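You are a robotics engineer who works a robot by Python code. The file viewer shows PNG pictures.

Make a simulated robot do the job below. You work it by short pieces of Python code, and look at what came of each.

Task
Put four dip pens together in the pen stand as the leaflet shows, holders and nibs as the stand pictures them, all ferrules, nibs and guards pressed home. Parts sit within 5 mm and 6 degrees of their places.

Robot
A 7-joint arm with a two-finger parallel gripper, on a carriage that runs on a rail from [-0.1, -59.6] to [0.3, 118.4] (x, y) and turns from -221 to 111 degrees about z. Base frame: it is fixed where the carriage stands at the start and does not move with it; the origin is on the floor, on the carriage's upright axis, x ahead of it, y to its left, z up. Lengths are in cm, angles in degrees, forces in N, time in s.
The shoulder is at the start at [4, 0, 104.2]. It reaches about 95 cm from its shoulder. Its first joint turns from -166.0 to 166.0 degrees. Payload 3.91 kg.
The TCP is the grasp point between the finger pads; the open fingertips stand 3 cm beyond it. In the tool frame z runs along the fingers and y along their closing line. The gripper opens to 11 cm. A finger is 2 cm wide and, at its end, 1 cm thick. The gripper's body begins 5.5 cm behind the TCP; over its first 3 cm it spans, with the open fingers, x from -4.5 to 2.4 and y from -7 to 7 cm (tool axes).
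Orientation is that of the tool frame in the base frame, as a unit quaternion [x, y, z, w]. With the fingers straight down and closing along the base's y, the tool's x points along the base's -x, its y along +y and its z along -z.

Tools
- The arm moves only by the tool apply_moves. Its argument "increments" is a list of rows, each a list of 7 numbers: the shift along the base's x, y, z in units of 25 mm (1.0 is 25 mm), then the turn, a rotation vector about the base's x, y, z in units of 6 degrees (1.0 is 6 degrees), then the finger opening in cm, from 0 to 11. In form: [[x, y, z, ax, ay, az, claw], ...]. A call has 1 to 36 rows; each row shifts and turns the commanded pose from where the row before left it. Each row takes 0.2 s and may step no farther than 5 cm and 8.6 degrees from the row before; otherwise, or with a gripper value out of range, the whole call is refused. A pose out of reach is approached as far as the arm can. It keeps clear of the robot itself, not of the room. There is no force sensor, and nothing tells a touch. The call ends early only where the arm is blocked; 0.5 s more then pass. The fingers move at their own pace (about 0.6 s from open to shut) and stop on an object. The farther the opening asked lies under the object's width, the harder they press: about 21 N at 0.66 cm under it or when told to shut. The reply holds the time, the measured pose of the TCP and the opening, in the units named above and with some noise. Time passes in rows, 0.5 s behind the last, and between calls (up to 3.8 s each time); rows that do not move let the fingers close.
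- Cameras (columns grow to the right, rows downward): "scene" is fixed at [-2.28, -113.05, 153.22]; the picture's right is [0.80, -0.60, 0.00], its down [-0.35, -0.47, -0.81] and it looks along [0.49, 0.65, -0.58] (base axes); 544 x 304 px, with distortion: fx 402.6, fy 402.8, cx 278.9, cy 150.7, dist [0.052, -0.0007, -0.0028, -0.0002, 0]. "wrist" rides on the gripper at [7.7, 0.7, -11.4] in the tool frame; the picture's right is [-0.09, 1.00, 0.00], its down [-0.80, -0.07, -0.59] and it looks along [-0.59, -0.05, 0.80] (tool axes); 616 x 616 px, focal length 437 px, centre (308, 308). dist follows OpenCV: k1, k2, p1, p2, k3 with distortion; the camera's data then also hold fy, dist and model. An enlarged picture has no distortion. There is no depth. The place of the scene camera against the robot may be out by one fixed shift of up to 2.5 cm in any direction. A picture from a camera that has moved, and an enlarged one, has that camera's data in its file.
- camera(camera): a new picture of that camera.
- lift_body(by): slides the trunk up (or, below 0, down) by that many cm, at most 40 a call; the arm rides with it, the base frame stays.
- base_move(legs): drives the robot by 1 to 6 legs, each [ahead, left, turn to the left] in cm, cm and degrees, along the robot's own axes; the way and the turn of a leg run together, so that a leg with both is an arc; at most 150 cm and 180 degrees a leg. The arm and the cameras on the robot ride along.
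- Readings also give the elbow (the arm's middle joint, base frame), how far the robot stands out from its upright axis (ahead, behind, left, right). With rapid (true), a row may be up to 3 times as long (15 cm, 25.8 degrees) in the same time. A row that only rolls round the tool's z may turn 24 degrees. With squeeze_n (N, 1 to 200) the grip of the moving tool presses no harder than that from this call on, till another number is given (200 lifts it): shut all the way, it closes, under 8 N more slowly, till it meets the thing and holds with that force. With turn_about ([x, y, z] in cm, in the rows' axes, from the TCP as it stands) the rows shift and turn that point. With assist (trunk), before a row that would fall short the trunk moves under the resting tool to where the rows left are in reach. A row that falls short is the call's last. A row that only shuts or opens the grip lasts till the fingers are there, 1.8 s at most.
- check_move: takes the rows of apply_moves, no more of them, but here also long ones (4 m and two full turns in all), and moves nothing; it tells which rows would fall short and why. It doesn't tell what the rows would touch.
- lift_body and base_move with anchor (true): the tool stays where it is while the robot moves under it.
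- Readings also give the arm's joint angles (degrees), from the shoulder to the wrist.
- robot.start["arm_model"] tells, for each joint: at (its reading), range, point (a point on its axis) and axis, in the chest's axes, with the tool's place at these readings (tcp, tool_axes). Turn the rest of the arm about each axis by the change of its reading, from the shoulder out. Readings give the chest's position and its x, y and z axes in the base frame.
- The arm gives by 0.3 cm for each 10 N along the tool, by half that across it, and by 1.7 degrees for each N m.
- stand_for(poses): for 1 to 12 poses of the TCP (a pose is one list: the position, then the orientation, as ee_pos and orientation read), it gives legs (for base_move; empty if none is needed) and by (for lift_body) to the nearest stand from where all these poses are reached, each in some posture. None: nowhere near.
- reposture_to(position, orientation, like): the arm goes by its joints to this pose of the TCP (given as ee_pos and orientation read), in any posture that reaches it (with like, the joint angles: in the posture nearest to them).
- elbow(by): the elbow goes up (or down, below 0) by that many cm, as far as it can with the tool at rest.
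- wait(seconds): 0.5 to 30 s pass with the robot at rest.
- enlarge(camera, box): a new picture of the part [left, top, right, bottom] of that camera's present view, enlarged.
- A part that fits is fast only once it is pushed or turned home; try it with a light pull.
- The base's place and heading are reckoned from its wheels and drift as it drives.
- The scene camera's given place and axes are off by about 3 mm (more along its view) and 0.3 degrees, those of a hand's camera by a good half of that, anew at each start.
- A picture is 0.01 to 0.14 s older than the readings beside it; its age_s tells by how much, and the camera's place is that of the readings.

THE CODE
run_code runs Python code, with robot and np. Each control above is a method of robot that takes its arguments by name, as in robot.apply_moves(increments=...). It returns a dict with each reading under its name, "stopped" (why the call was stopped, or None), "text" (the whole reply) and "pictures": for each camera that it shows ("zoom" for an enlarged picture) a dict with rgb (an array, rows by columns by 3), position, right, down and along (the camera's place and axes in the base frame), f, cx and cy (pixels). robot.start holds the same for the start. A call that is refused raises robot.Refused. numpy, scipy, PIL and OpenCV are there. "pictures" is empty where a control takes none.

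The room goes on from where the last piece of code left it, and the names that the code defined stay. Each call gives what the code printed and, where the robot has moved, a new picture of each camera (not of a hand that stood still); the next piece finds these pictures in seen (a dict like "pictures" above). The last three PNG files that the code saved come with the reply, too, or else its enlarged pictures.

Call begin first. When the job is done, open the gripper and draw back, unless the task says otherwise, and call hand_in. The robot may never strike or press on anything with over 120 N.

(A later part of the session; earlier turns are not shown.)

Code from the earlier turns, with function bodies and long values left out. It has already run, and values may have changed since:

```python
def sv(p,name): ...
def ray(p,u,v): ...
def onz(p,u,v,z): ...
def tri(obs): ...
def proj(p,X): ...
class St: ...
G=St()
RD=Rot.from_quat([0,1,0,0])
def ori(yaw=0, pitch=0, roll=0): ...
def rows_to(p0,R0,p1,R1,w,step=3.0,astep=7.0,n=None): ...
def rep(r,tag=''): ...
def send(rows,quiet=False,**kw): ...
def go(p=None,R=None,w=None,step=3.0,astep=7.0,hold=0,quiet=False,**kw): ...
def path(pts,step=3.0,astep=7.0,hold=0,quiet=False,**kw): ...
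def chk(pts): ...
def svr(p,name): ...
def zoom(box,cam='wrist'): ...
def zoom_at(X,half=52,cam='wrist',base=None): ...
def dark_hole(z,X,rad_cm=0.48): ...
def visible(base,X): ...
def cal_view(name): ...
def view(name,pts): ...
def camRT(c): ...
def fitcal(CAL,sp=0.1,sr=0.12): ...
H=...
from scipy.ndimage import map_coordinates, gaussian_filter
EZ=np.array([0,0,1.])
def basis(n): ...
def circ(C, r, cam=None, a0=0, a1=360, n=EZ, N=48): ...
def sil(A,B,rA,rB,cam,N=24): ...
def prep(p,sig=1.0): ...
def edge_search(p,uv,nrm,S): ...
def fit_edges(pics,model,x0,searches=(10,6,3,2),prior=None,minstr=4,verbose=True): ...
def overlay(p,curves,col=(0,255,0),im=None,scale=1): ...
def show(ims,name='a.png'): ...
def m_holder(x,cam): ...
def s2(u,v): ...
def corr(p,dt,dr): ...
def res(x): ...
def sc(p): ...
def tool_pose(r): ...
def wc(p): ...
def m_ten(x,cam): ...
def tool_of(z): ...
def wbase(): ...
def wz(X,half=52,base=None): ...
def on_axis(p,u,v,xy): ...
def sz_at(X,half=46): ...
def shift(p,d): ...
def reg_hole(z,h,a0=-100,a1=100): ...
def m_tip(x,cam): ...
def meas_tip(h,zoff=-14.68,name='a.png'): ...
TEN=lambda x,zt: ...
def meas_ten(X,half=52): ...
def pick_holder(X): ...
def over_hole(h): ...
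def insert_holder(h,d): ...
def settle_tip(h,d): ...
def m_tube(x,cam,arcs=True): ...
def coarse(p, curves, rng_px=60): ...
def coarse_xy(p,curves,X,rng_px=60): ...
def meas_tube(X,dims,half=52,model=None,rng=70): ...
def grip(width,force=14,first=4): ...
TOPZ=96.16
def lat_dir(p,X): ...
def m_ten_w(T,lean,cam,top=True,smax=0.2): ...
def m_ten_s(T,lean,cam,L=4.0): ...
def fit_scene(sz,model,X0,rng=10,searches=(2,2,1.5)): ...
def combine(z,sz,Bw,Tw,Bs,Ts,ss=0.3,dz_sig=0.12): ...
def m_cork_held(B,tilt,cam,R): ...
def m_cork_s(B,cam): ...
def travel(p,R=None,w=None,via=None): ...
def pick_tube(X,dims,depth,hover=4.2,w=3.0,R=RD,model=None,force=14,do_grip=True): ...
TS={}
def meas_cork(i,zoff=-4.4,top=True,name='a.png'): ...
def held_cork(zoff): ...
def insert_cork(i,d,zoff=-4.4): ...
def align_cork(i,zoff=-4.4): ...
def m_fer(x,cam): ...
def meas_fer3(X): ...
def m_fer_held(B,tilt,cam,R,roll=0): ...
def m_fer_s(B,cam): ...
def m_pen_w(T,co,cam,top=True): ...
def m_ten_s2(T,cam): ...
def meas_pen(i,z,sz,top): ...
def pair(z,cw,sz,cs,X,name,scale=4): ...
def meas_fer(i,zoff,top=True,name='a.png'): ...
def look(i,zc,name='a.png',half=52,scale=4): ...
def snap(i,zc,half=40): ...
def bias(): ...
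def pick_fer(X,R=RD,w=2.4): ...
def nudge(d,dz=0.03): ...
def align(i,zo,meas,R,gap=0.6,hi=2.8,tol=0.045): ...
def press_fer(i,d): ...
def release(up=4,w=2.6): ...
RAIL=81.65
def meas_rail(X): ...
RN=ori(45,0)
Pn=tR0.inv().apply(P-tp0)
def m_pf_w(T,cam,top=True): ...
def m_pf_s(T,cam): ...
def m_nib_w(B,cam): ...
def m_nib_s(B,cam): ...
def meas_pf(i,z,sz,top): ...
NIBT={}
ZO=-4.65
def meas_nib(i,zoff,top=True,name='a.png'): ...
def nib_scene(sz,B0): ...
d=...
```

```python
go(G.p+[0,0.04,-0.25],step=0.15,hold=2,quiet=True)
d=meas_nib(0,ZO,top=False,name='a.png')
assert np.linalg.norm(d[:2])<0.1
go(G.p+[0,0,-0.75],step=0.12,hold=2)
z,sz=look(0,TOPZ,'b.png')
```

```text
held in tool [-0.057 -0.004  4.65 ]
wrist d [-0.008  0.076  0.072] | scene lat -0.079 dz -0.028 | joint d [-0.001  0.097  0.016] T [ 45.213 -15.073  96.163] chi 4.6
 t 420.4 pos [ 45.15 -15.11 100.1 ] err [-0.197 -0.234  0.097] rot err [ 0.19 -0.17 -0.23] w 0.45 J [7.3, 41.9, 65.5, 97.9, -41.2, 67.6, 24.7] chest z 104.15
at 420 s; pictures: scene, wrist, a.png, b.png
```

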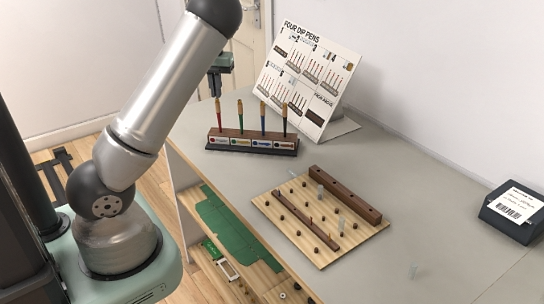

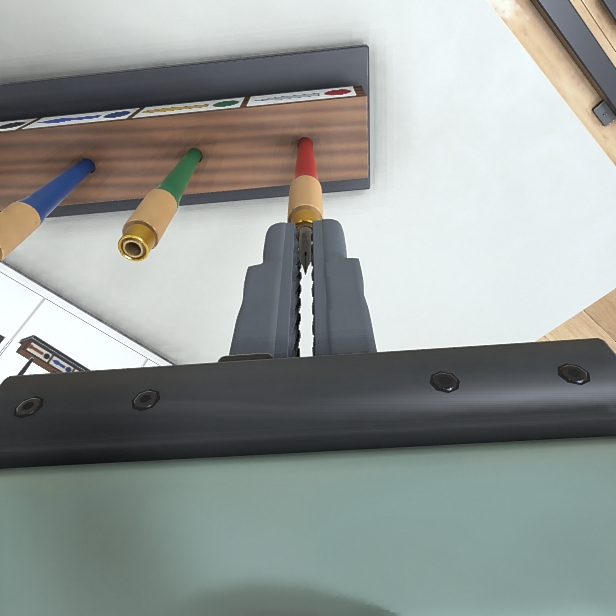

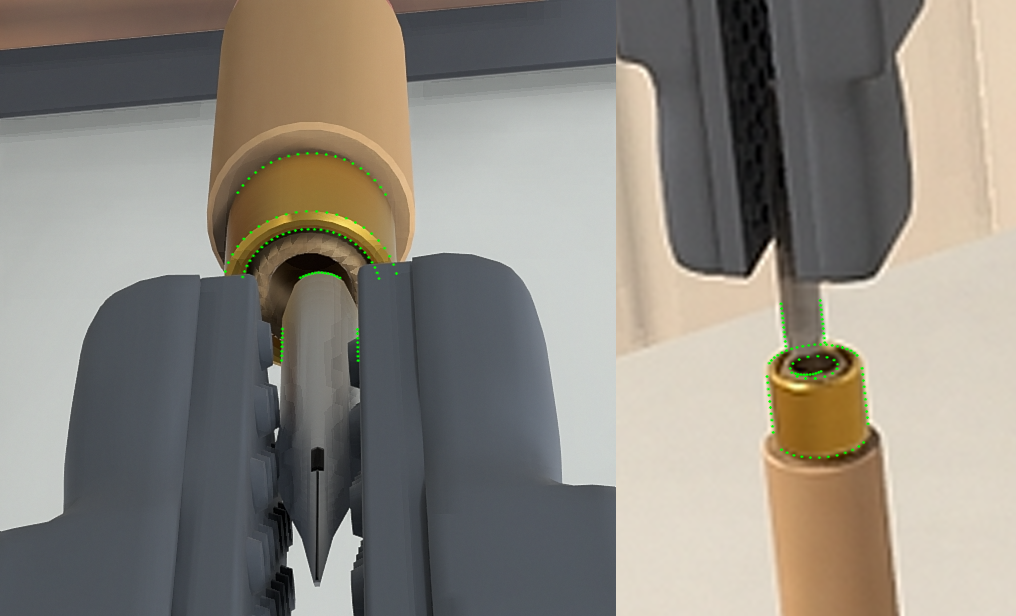

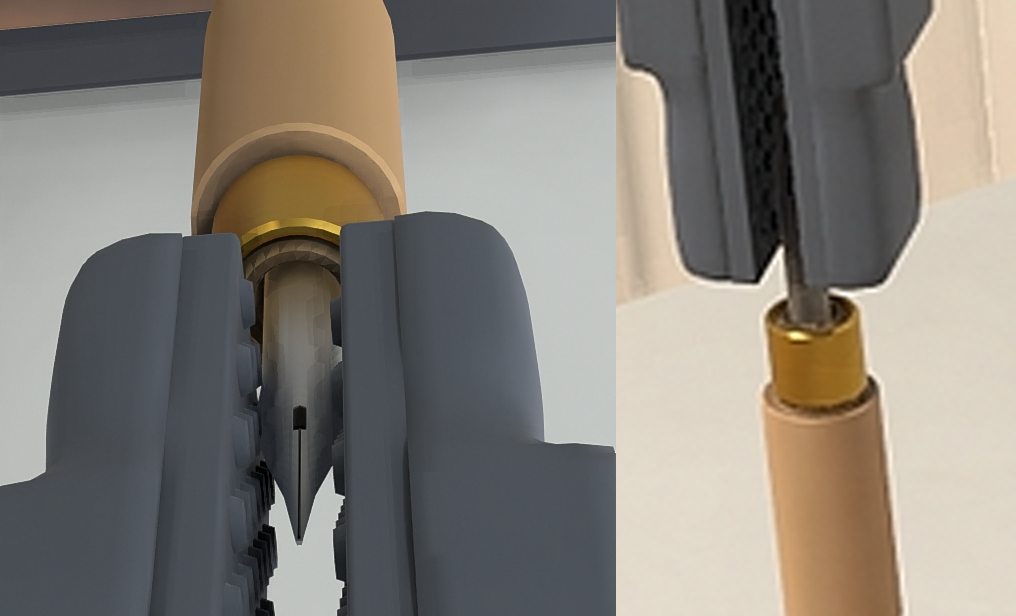

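```python
go(hold=2,squeeze_n=21,quiet=True)
ims=[]
for dz in (0.35,0.2,0.2,0.2):
    go(G.p+[0,0,-dz],step=0.1,hold=2); ims.append(snap(0,TOPZ+0.3))
show(ims)
```

```text
t 422.4 pos [ 45.11 -15.09  99.79] err [-0.237 -0.214  0.137] rot err [-0.26  0.02 -0.18] w 0.42 J [6.9, 42.2, 65.1, 97.8, -41.2, 67.8, 24.8] chest z 104.15 
 t 423.3 pos [ 45.13 -15.12  99.61] err [-0.217 -0.244  0.157] rot err [-0.21 -0.09 -0.18] w 0.42 J [6.8, 42.3, 65.0, 97.9, -41.3, 67.6, 24.8] chest z 104.16 
 t 424.2 pos [ 45.12 -15.1   99.6 ] err [-0.227 -0.224  0.347] rot err [-0.21 -0.09 -0.18] w 0.42 J [6.8, 42.3, 65.0, 97.9, -41.4, 67.5, 24.8] chest z 104.16 
 t 425.1 pos [ 45.2  -15.08  99.56] err [-0.147 -0.204  0.507] rot err [-0.15  0.06 -0.08] w 0.42 J [6.7, 42.4, 64.9, 97.8, -41.4, 67.5, 24.8] chest z 104.16
at 425 s; pictures: scene, wrist, a.png
```

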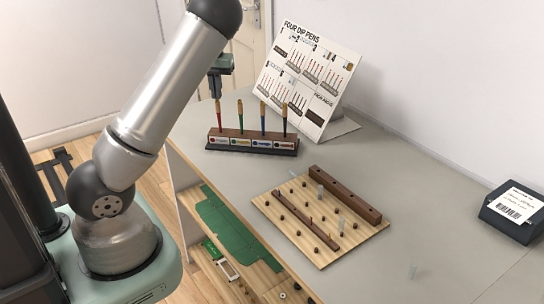

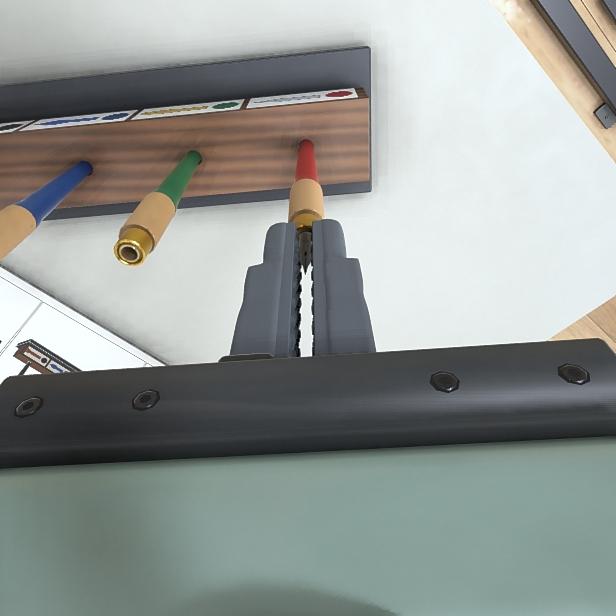

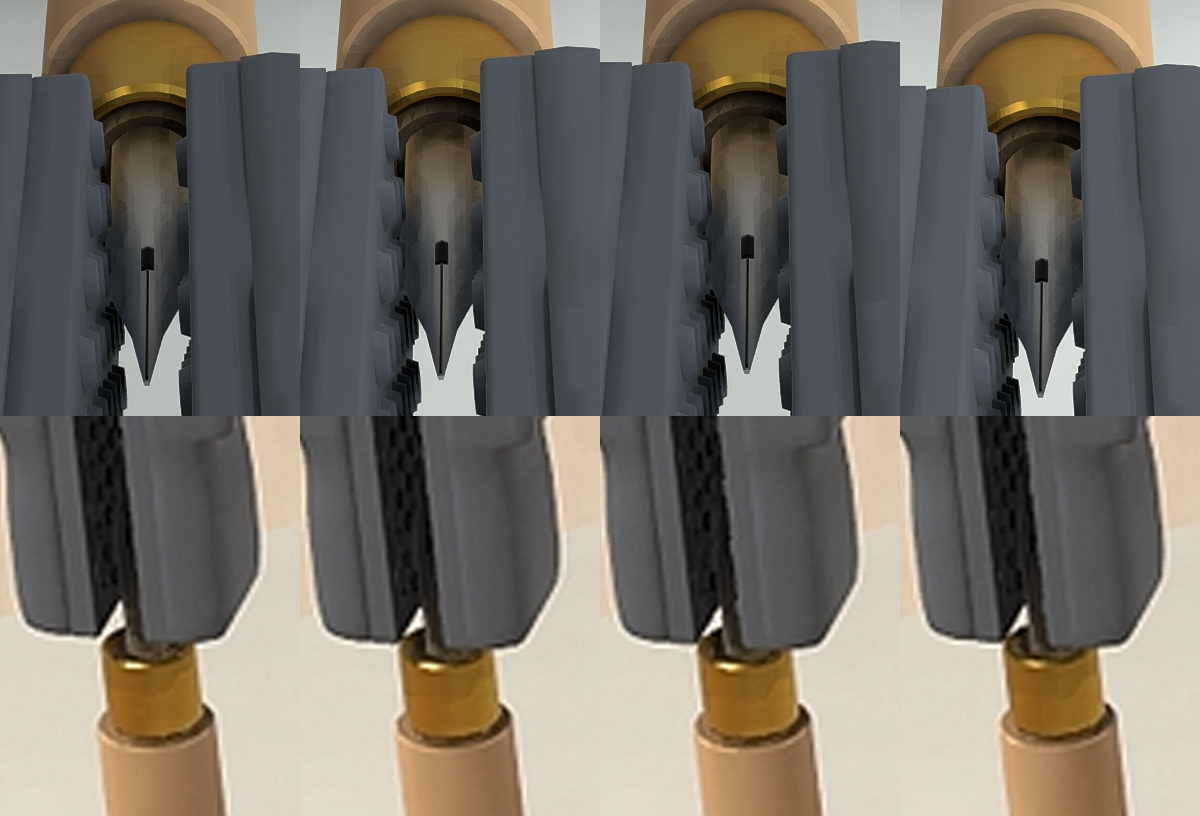

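```python
ims=[]
go(G.p+[0,0,1.0],step=0.15,hold=2); ims.append(snap(0,TOPZ+0.3))
go(G.p+[0,0,-0.62],step=0.15,hold=2); ims.append(snap(0,TOPZ+0.3))
show(ims)
```

```text
t 427.0 pos [ 45.39 -15.04 100.23] err [ 0.043 -0.164  0.177] rot err [-0.15  0.06 -0.33] w 0.42 J [6.8, 41.9, 65.0, 97.3, -40.8, 68.2, 24.4] chest z 104.15 
 t 428.5 pos [ 45.22 -15.06  99.54] err [-0.127 -0.184  0.107] rot err [-0.11 -0.04 -0.23] w 0.42 J [6.7, 42.1, 64.7, 97.9, -41.1, 67.4, 24.6] chest z 104.16
at 429 s; pictures: scene, wrist, a.png
```

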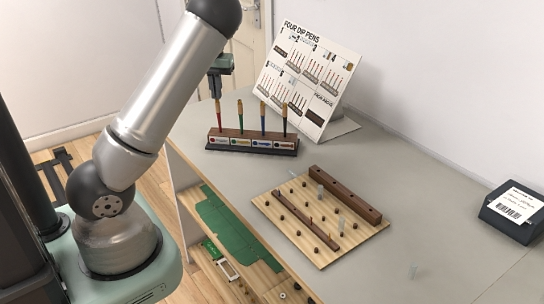

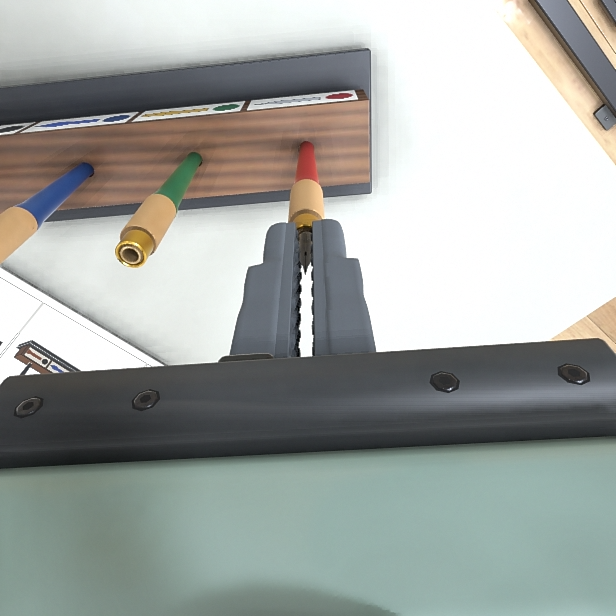

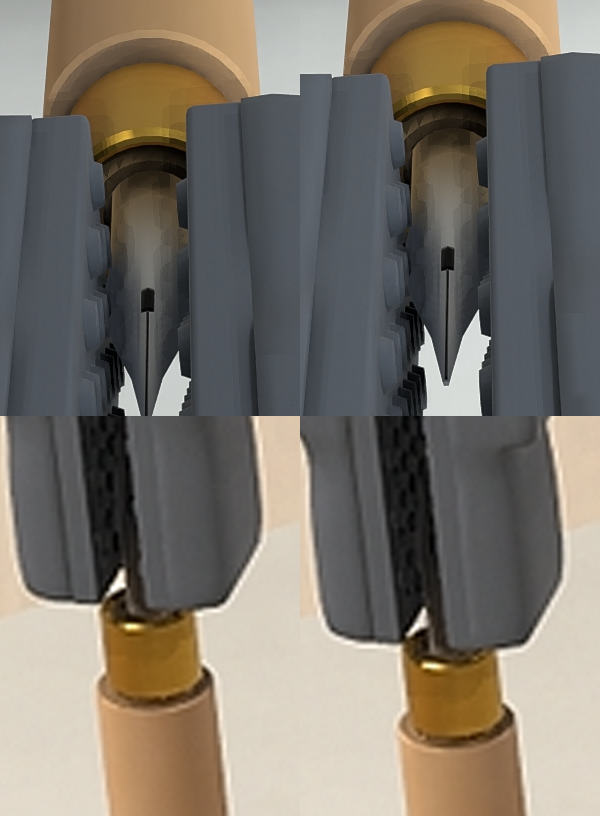

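```python
go(w=2.0,hold=4,quiet=True); go(G.p+[0,0,5],step=1.5,hold=2,quiet=True)
z,sz=look(0,TOPZ+1,'a.png')
SAFE=108.0
def pick_nib(y):
    XN=np.array([43.81,y,RAIL])
    travel([XN[0]+0.15,XN[1]+0.22,88.5],RD,2.0)
    P,tp,im1=meas_rail(XN); d=P-tp; print(d)
    show(im1,'c.png'); assert np.linalg.norm(d[:2])<0.45
    go(G.p+[0.8*d[0],0.8*d[1],-0.6],quiet=True)
    go([G.p[0],G.p[1],85.15],step=0.8,hold=3)
    P,tp,im2=meas_rail(XN); d=P-tp; print(d)
    show([im1,im2],'c.png'); assert np.linalg.norm(d[:2])<0.35
    for k in range(3):
        if abs(d[1])<0.06: break
        go(G.p+[0,np.sign(d[1])*max(0.4*abs(d[1]),abs(d[1])-0.06),0],hold=2,quiet=True)
        P,tp,im2=meas_rail(XN); d=P-tp; print(d)
    go(w=1.1,hold=3,squeeze_n=12,quiet=True)
    go(w=0.3,hold=8)
    go(w=0.0,hold=8,squeeze_n=14)
    z0=wz(XN+[0,0,1]); tp0,tR0=tool_of(z0)
    show([im1[:,108:508],im2[:,108:508],overlay(z0,[])[:,108:508]],'c.png')
    return tR0.inv().apply(P-tp0)
Pn=pick_nib(-67.5); print(Pn)
```

```text
t 436.5 pos [ 43.98 -67.18  88.45] err [ 0.02  0.1  -0.05] rot err [-0.11  0.23  0.  ] w 2.06 J [71.4, 42.2, 56.6, 116.5, -48.5, 48.8, 13.6] chest z 104.17 
fit [ 43.879 -67.277] med|r| 0.34 n 39/40
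[-0.076 -0.123 -7.036]
 t 438.7 pos [ 43.86 -67.62  85.17] err [-0.039 -0.241  0.02 ] rot err [-0.11  0.23  0.  ] w 2.06 J [68.7, 45.0, 52.1, 116.9, -52.1, 45.2, 15.8] chest z 104.17 
fit [ 43.83  -67.384] med|r| 0.45 n 40/40
[-0.004  0.158 -3.488]
fit [ 44.    -67.471] med|r| 0.38 n 39/40
[ 0.079  0.025 -3.648]
 t 443.1 pos [ 43.76 -67.43  85.23] err [-0.139 -0.149  0.08 ] rot err [-0.11  0.23  0.  ] w 0.52 J [68.6, 44.9, 52.1, 117.0, -52.1, 45.1, 15.9] chest z 104.17 
 t 445.3 pos [ 43.76 -67.43  85.23] err [-0.139 -0.149  0.08 ] rot err [-0.11  0.23  0.  ] w 0.49 J [68.7, 44.9, 52.1, 117.0, -52.1, 45.1, 15.9] chest z 104.17 
[-0.085  0.031  3.647]
at 445 s; pictures: scene, wrist, a.png, c.png
```

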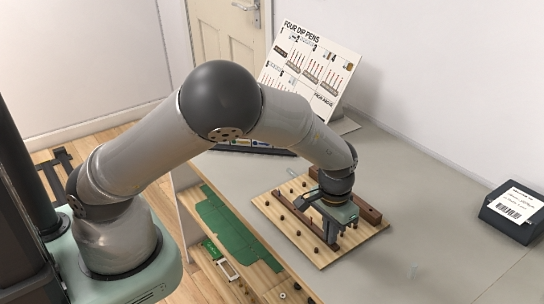

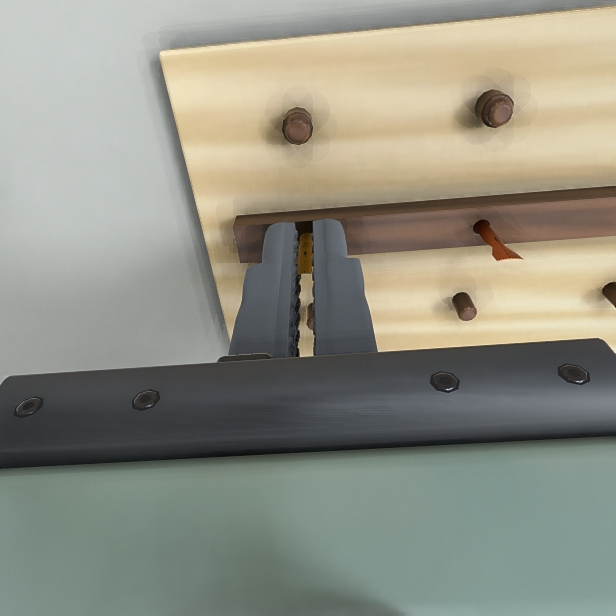

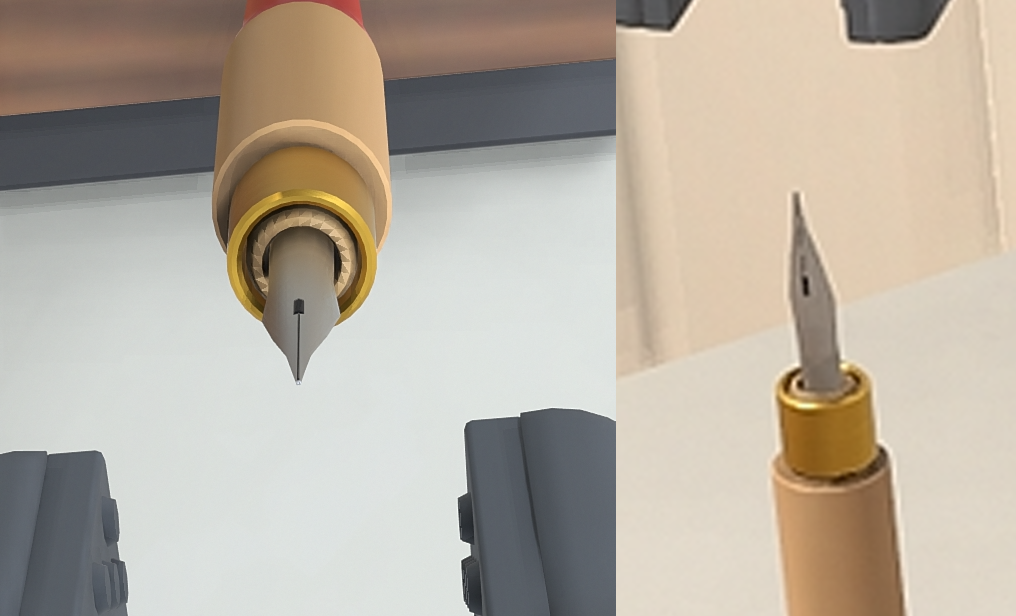

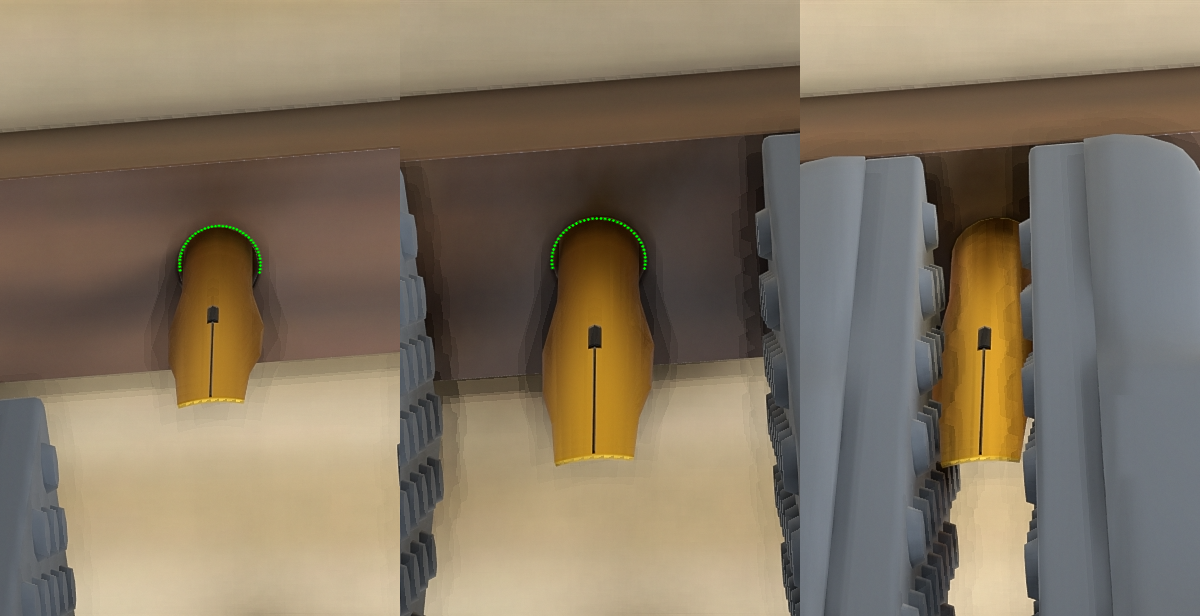

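```python
def carry_nib(i,Pn):
    assert 0.35<G.last['gripper_width']<0.75
    go(G.p+[0,0,2.5],step=0.4,hold=1,quiet=True)
    NIBT['x']=Pn[0]; zo=-(Pn[2]+1.0)
    return align(i,zo,meas_nib,RN,gap=0.75,hi=2.6,tol=0.05),zo
d,ZO=carry_nib(1,Pn)
```

```text
t 452.3 pos [ 50.33 -19.9  103.47] err [-0.046 -0.354  0.063] rot err [ 0.21  0.09 -0.08] w 0.49 J [13.3, 42.3, 66.9, 91.5, -40.0, 73.4, 15.2] chest z 104.17 
held in tool [-0.098  0.009  4.647]
wrist d [0.334 0.244 2.641] | scene lat 0.135 dz 2.831 | joint d [0.262 0.184 2.86 ] T [ 50.135 -19.868  96.141] chi 1.3
held in tool [-0.098  0.009  4.647]
wrist d [-0.03   0.063  0.581] | scene lat -0.084 dz 0.761 | joint d [-0.104  0.     0.787] T [ 50.142 -19.863  96.141] chi 1.5
held in tool [-0.098  0.009  4.647]
wrist d [-0.029  0.089  0.571] | scene lat -0.102 dz 0.761 | joint d [-0.11   0.021  0.793] T [ 50.137 -19.868  96.142] chi 1.6
held in tool [-0.098  0.009  4.647]
wrist d [ 0.007 -0.008  0.601] | scene lat 0.007 dz 0.681 | joint d [-0.02  -0.033  0.681] T [ 50.137 -19.872  96.145] chi 0.7
at 455 s; pictures: scene, wrist, a.png, b.png
```

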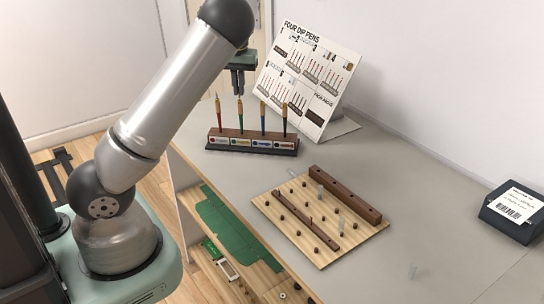

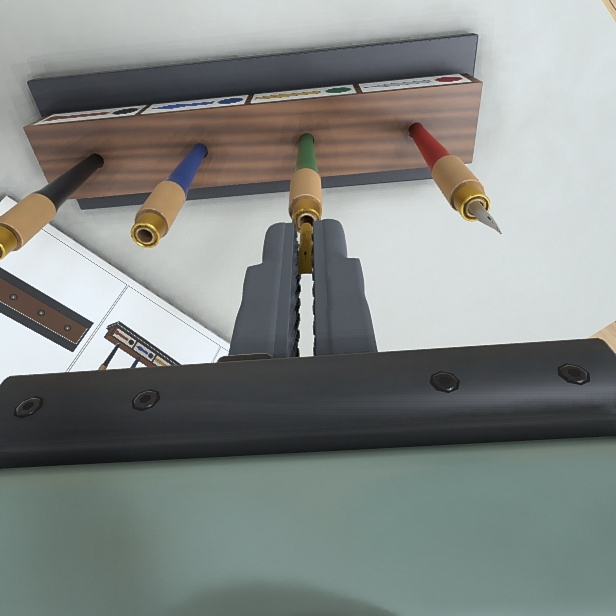

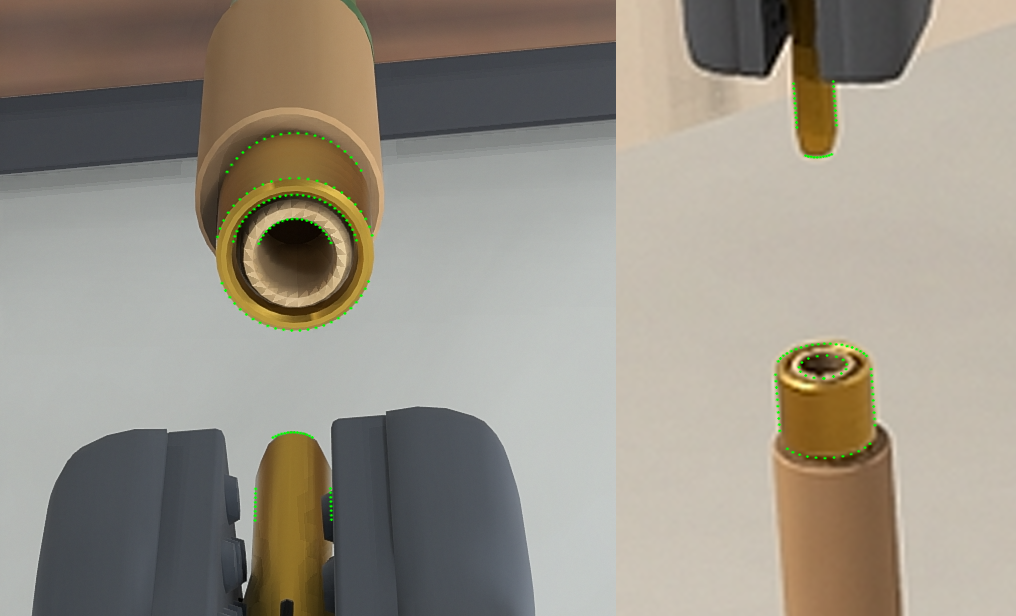

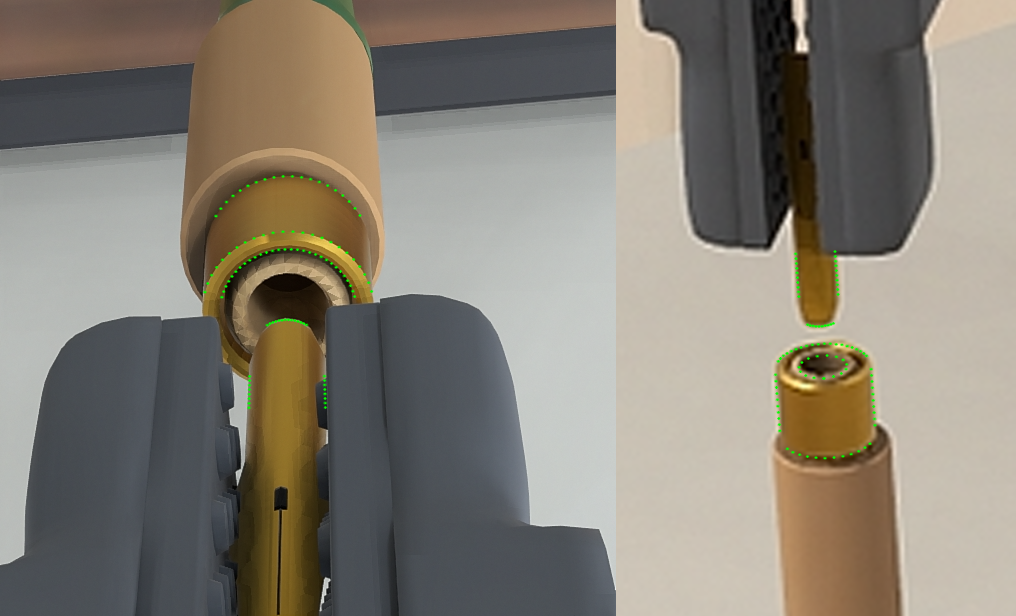

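```python
def press_nib(i,d):
    z0=G.last['ee_pos'][2]-G.p[2]
    go(G.p+[0,0,-d[2]-0.5],step=0.13,hold=2); ims=[snap(i,TOPZ+0.3)]
    if G.last['ee_pos'][2]-G.p[2]-z0>0.3:
        show(ims); raise Exception('held up')
    go(hold=2,squeeze_n=21,quiet=True)
    go(G.p+[0,0,-0.9],step=0.1,hold=2); ims.append(snap(i,TOPZ+0.3))
    go(G.p+[0,0,1.0],step=0.15,hold=2); ims.append(snap(i,TOPZ+0.3))
    go(G.p+[0,0,-0.62],step=0.15,hold=2); ims.append(snap(i,TOPZ+0.3))
    show(ims)
press_nib(1,d)
```

```text
t 457.5 pos [ 50.17 -19.8  100.06] err [-0.065 -0.079  0.004] rot err [ 0.21  0.09 -0.08] w 0.49 J [13.0, 44.2, 65.5, 94.4, -42.3, 69.8, 17.0] chest z 104.12 
 t 460.5 pos [ 50.18 -19.92  99.55] err [-0.055 -0.199  0.394] rot err [ 0.15 -0.06 -0.08] w 0.48 J [12.8, 44.4, 65.0, 94.8, -42.7, 69.0, 17.3] chest z 104.13 
 t 462.4 pos [ 50.06 -19.9  100.19] err [-0.175 -0.179  0.034] rot err [ 0.21  0.09 -0.08] w 0.48 J [13.0, 43.9, 65.3, 94.5, -42.0, 69.6, 16.8] chest z 104.12 
 t 463.9 pos [ 50.18 -20.05  99.46] err [-0.055 -0.329 -0.076] rot err [ 0.21  0.09 -0.08] w 0.48 J [12.8, 44.2, 64.8, 94.9, -42.3, 69.0, 17.1] chest z 104.12
at 464 s; pictures: scene, wrist, a.png
```

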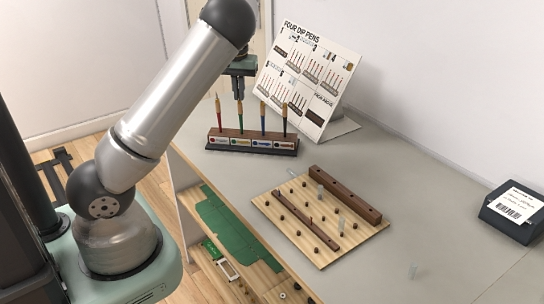

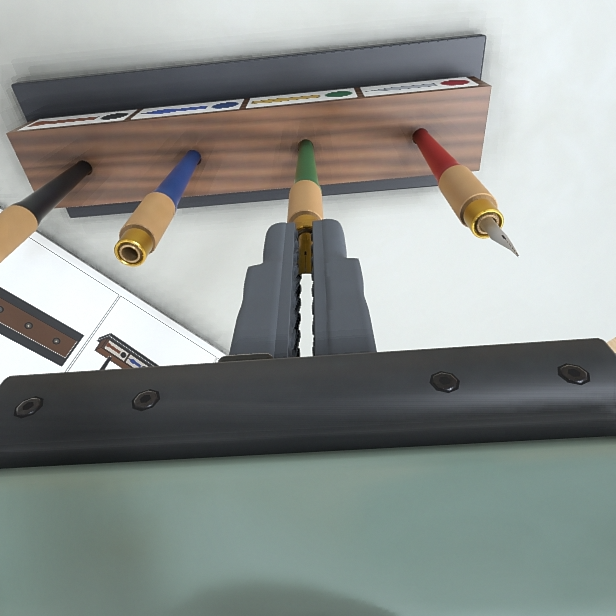

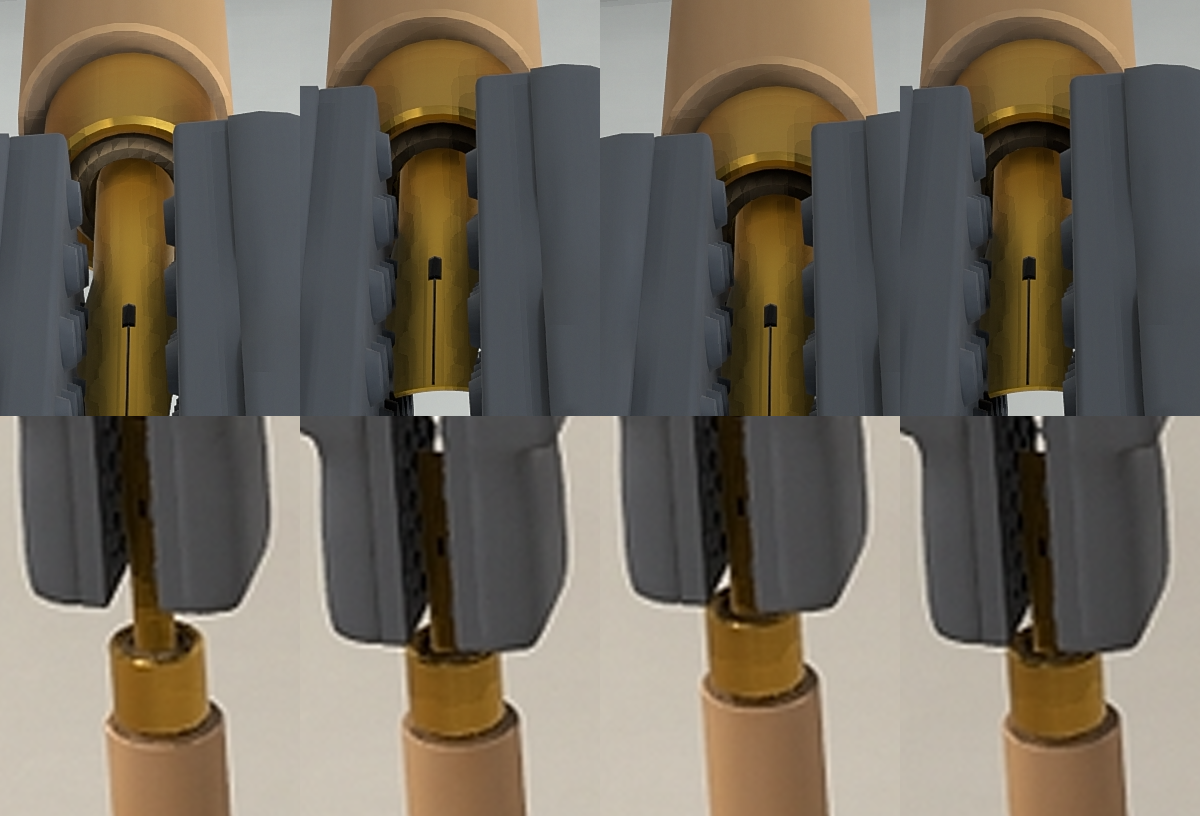

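```python
go(w=2.0,hold=4,quiet=True); go(G.p+[0,0,5],step=1.5,hold=2,quiet=True)
z,sz=look(1,TOPZ+1,'a.png')
Pn=pick_nib(-47.88); print(Pn)
```

```text
t 470.5 pos [ 43.62 -47.91  88.52] err [-0.34 -0.25  0.02] rot err [ 0.    0.23 -0.23] w 1.96 J [46.9, 34.0, 53.7, 126.4, -43.5, 40.8, 37.7] chest z 104.2 
fit [ 44.019 -47.731] med|r| 0.29 n 40/40
[ 0.305 -0.067 -6.975]
 t 472.7 pos [ 44.07 -47.88  85.19] err [-0.134 -0.166  0.04 ] rot err [ 0.    0.23 -0.23] w 1.96 J [43.0, 38.1, 49.0, 126.1, -49.2, 37.9, 42.1] chest z 104.17 
fit [ 43.922 -47.845] med|r| 0.31 n 40/40
[-0.115 -0.024 -3.644]
 t 476.1 pos [ 44.07 -47.88  85.19] err [-0.134 -0.166  0.04 ] rot err [ 0.    0.23 -0.23] w 0.66 J [43.0, 38.0, 49.0, 126.1, -49.2, 37.9, 42.1] chest z 104.17 
 t 478.1 pos [ 44.07 -47.87  85.19] err [-0.134 -0.156  0.04 ] rot err [ 0.    0.23 -0.23] w 0.66 J [43.0, 38.0, 49.0, 126.1, -49.2, 37.9, 42.1] chest z 104.17 
[ 0.099 -0.036  3.644]
at 478 s; pictures: scene, wrist, a.png, c.png
```

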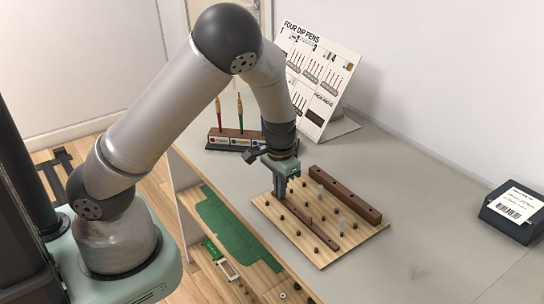

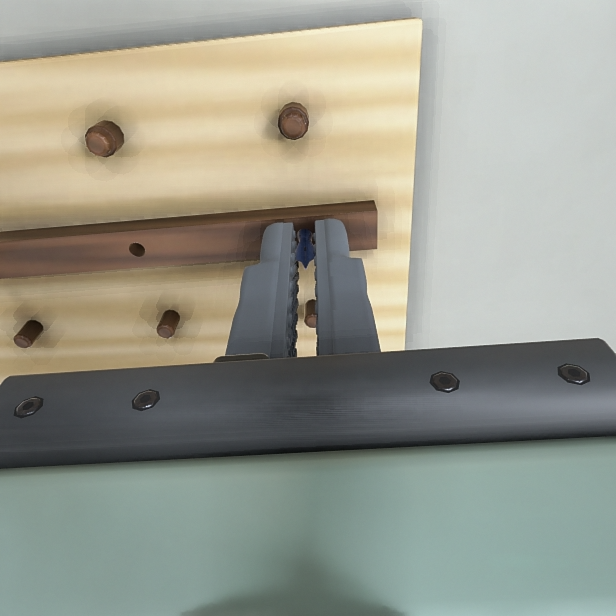

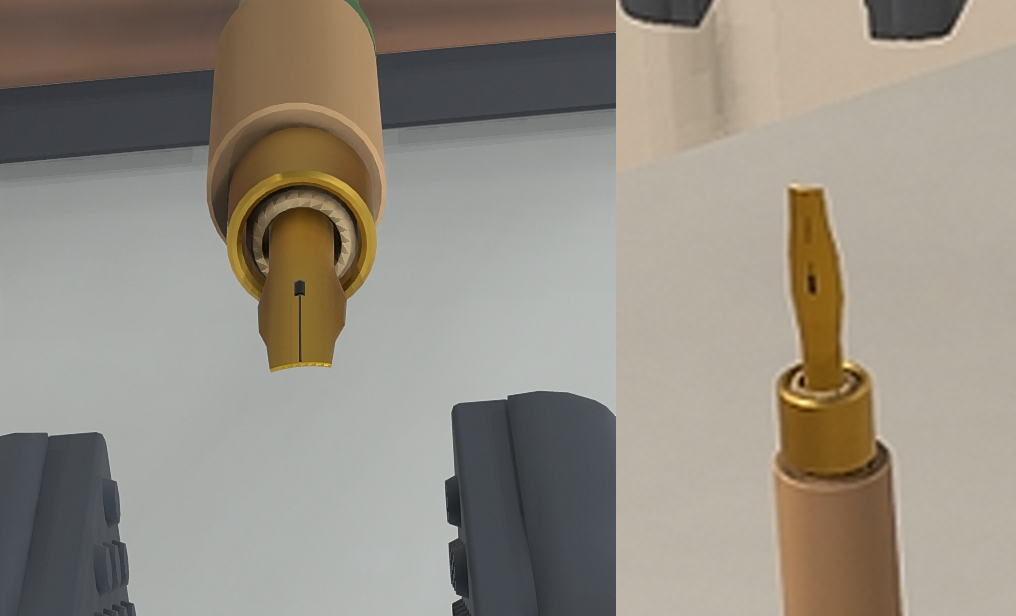

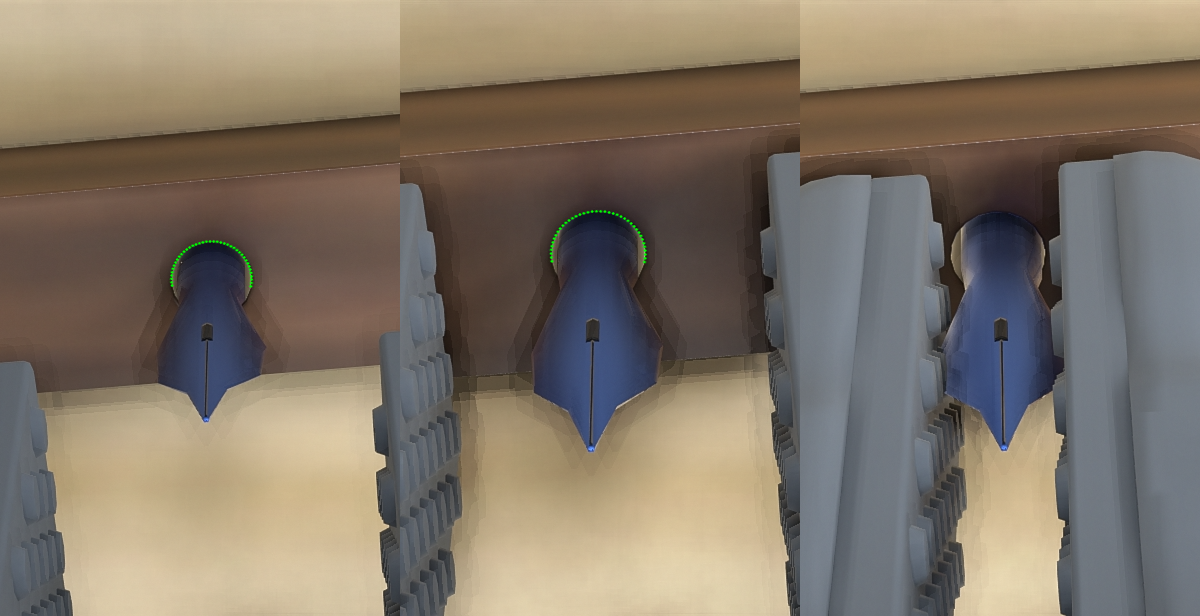

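```python
d,ZO=carry_nib(2,Pn)
```

```text
t 483.8 pos [ 55.1  -24.51 103.58] err [-0.084 -0.156  0.176] rot err [ 0.06  0.15 -0.23] w 0.63 J [17.3, 45.3, 66.6, 86.5, -42.1, 76.2, 8.5] chest z 104.19 
held in tool [ 0.077 -0.013  4.644]
wrist d [0.056 0.174 2.847] | scene lat -0.068 dz 3.027 | joint d [-0.007  0.121  3.045] T [ 54.968 -24.722  96.134] chi 1.6
held in tool [ 0.077 -0.013  4.644]
wrist d [0.09  0.072 0.495] | scene lat 0.021 dz 0.625 | joint d [0.041 0.03  0.635] T [ 54.976 -24.711  96.129] chi 1.6
held in tool [ 0.077 -0.013  4.644]
wrist d [0.094 0.086 0.371] | scene lat 0.013 dz 0.541 | joint d [0.029 0.031 0.558] T [ 54.982 -24.704  96.126] chi 1.7
at 486 s; pictures: scene, wrist, a.png, b.png
```

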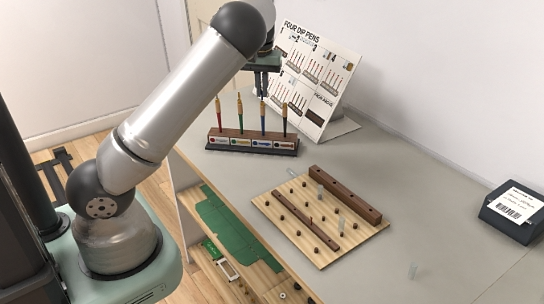

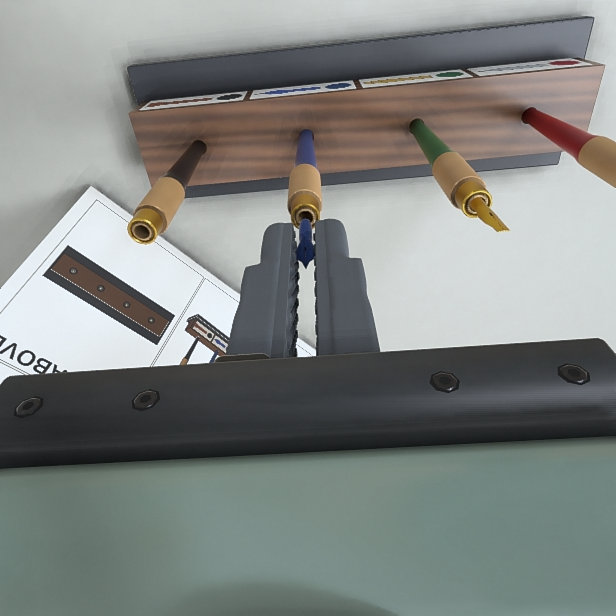

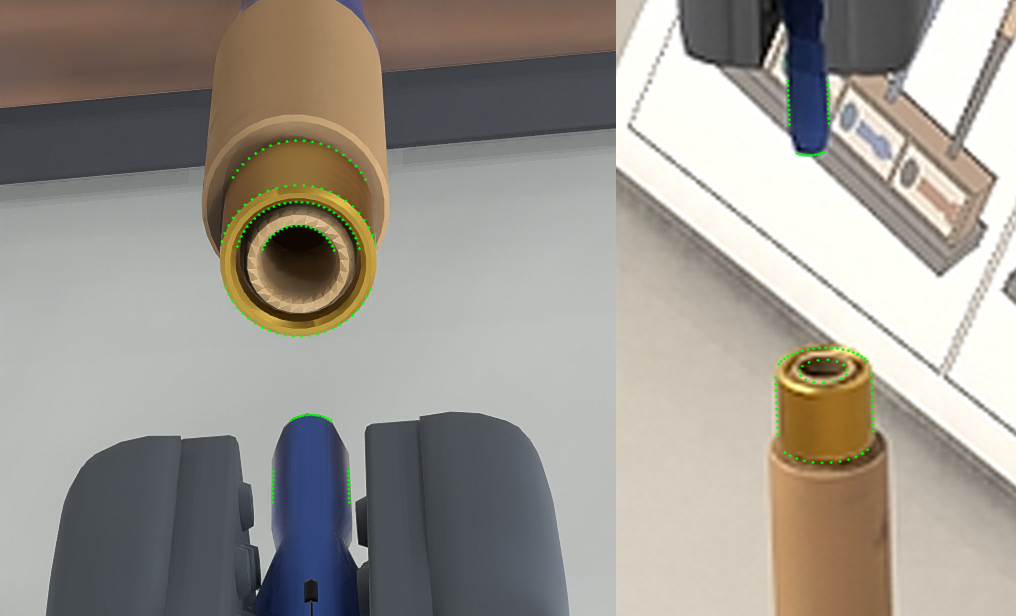

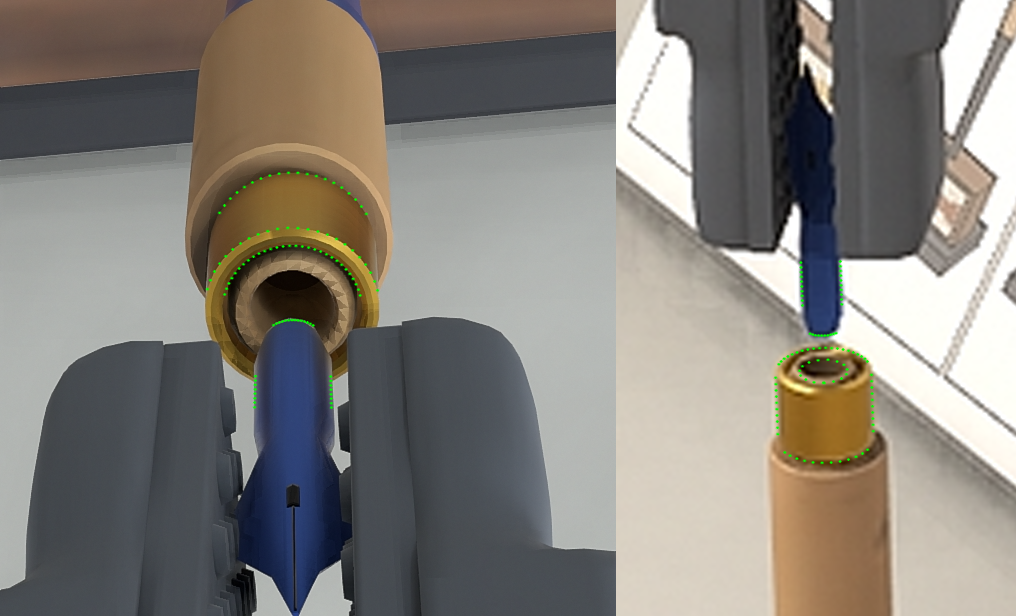

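```python
go(G.p+[-0.015,-0.015,-0.1],hold=1,quiet=True)
press_nib(2,d-[0,0,0.1])
```

```text
t 488.4 pos [ 54.93 -24.74 100.  ] err [-0.231 -0.252 -0.022] rot err [ 0.06  0.15 -0.23] w 0.63 J [17.0, 46.9, 64.4, 89.5, -43.6, 71.9, 9.6] chest z 104.19 
 t 491.4 pos [ 55.   -24.7   99.54] err [-0.161 -0.212  0.418] rot err [ 0.15 -0.06 -0.08] w 0.63 J [16.8, 47.1, 63.9, 89.8, -43.9, 71.2, 9.9] chest z 104.2 
 t 493.3 pos [ 55.01 -24.56 100.03] err [-0.151 -0.072 -0.092] rot err [ 0.    0.   -0.23] w 0.63 J [16.8, 46.6, 64.1, 89.4, -43.3, 71.9, 9.5] chest z 104.19 
 t 494.8 pos [ 55.   -24.73  99.58] err [-0.161 -0.242  0.078] rot err [ 0.11  0.04 -0.23] w 0.63 J [17.2, 47.4, 64.6, 89.9, -44.4, 71.6, 10.1] chest z 104.17
at 495 s; pictures: scene, wrist, a.png
```

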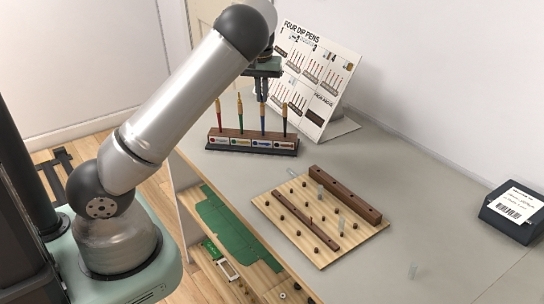

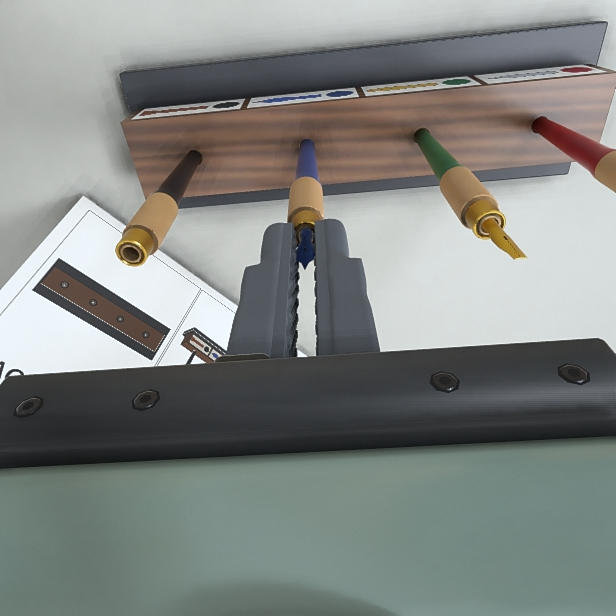

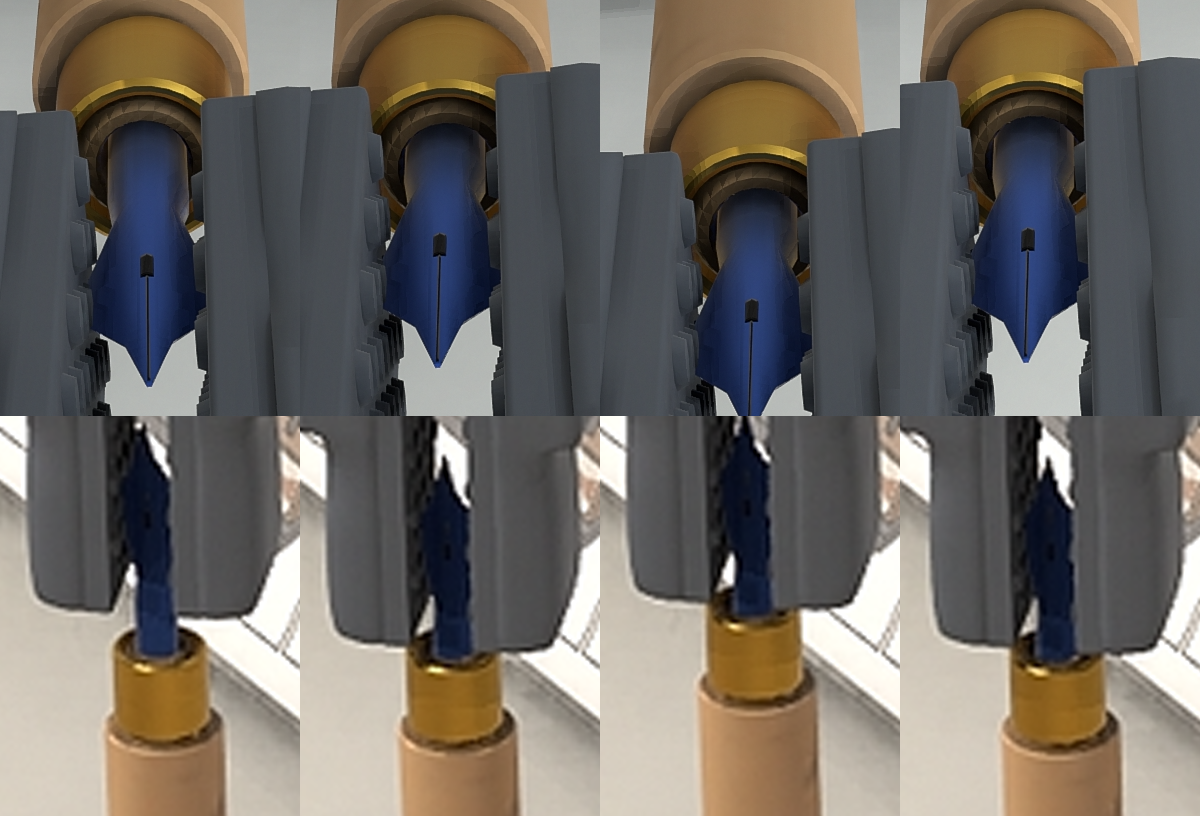

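```python
go(w=2.0,hold=4,quiet=True); go(G.p+[0,0,5],step=1.5,hold=2,quiet=True)
z,sz=look(2,TOPZ+1,'a.png')
Pn=pick_nib(-60.96); print(Pn)
```

```text
t 501.8 pos [ 43.7  -60.88  88.51] err [-0.26 -0.14  0.01] rot err [ 0.11 -0.11  0.11] w 2.02 J [64.7, 37.9, 55.3, 122.1, -46.3, 44.2, 20.7] chest z 104.2 
fit [ 43.848 -60.825] med|r| 0.36 n 40/40
[ 0.219 -0.079 -6.888]
 t 503.9 pos [ 43.97 -61.17  85.09] err [-0.165 -0.367 -0.06 ] rot err [ 0.11  0.   -0.23] w 2.02 J [60.7, 41.2, 50.0, 121.9, -50.4, 40.8, 23.9] chest z 104.2 
fit [ 43.931 -60.827] med|r| 0.68 n 39/40
[-0.048  0.094 -3.546]
fit [ 43.918 -60.824] med|r| 0.46 n 40/40
[ 0.014  0.034 -3.397]
 t 508.2 pos [ 43.91 -61.01  85.01] err [-0.225 -0.244 -0.14 ] rot err [ 0.11  0.   -0.23] w 0.76 J [60.6, 41.1, 49.9, 122.1, -50.5, 40.5, 24.1] chest z 104.2 
 t 510.2 pos [ 43.91 -61.01  85.01] err [-0.225 -0.244 -0.14 ] rot err [ 0.11  0.   -0.23] w 0.76 J [60.6, 41.1, 49.9, 122.1, -50.5, 40.5, 24.1] chest z 104.2 
[-0.013  0.027  3.398]
at 510 s; pictures: scene, wrist, a.png, c.png
```

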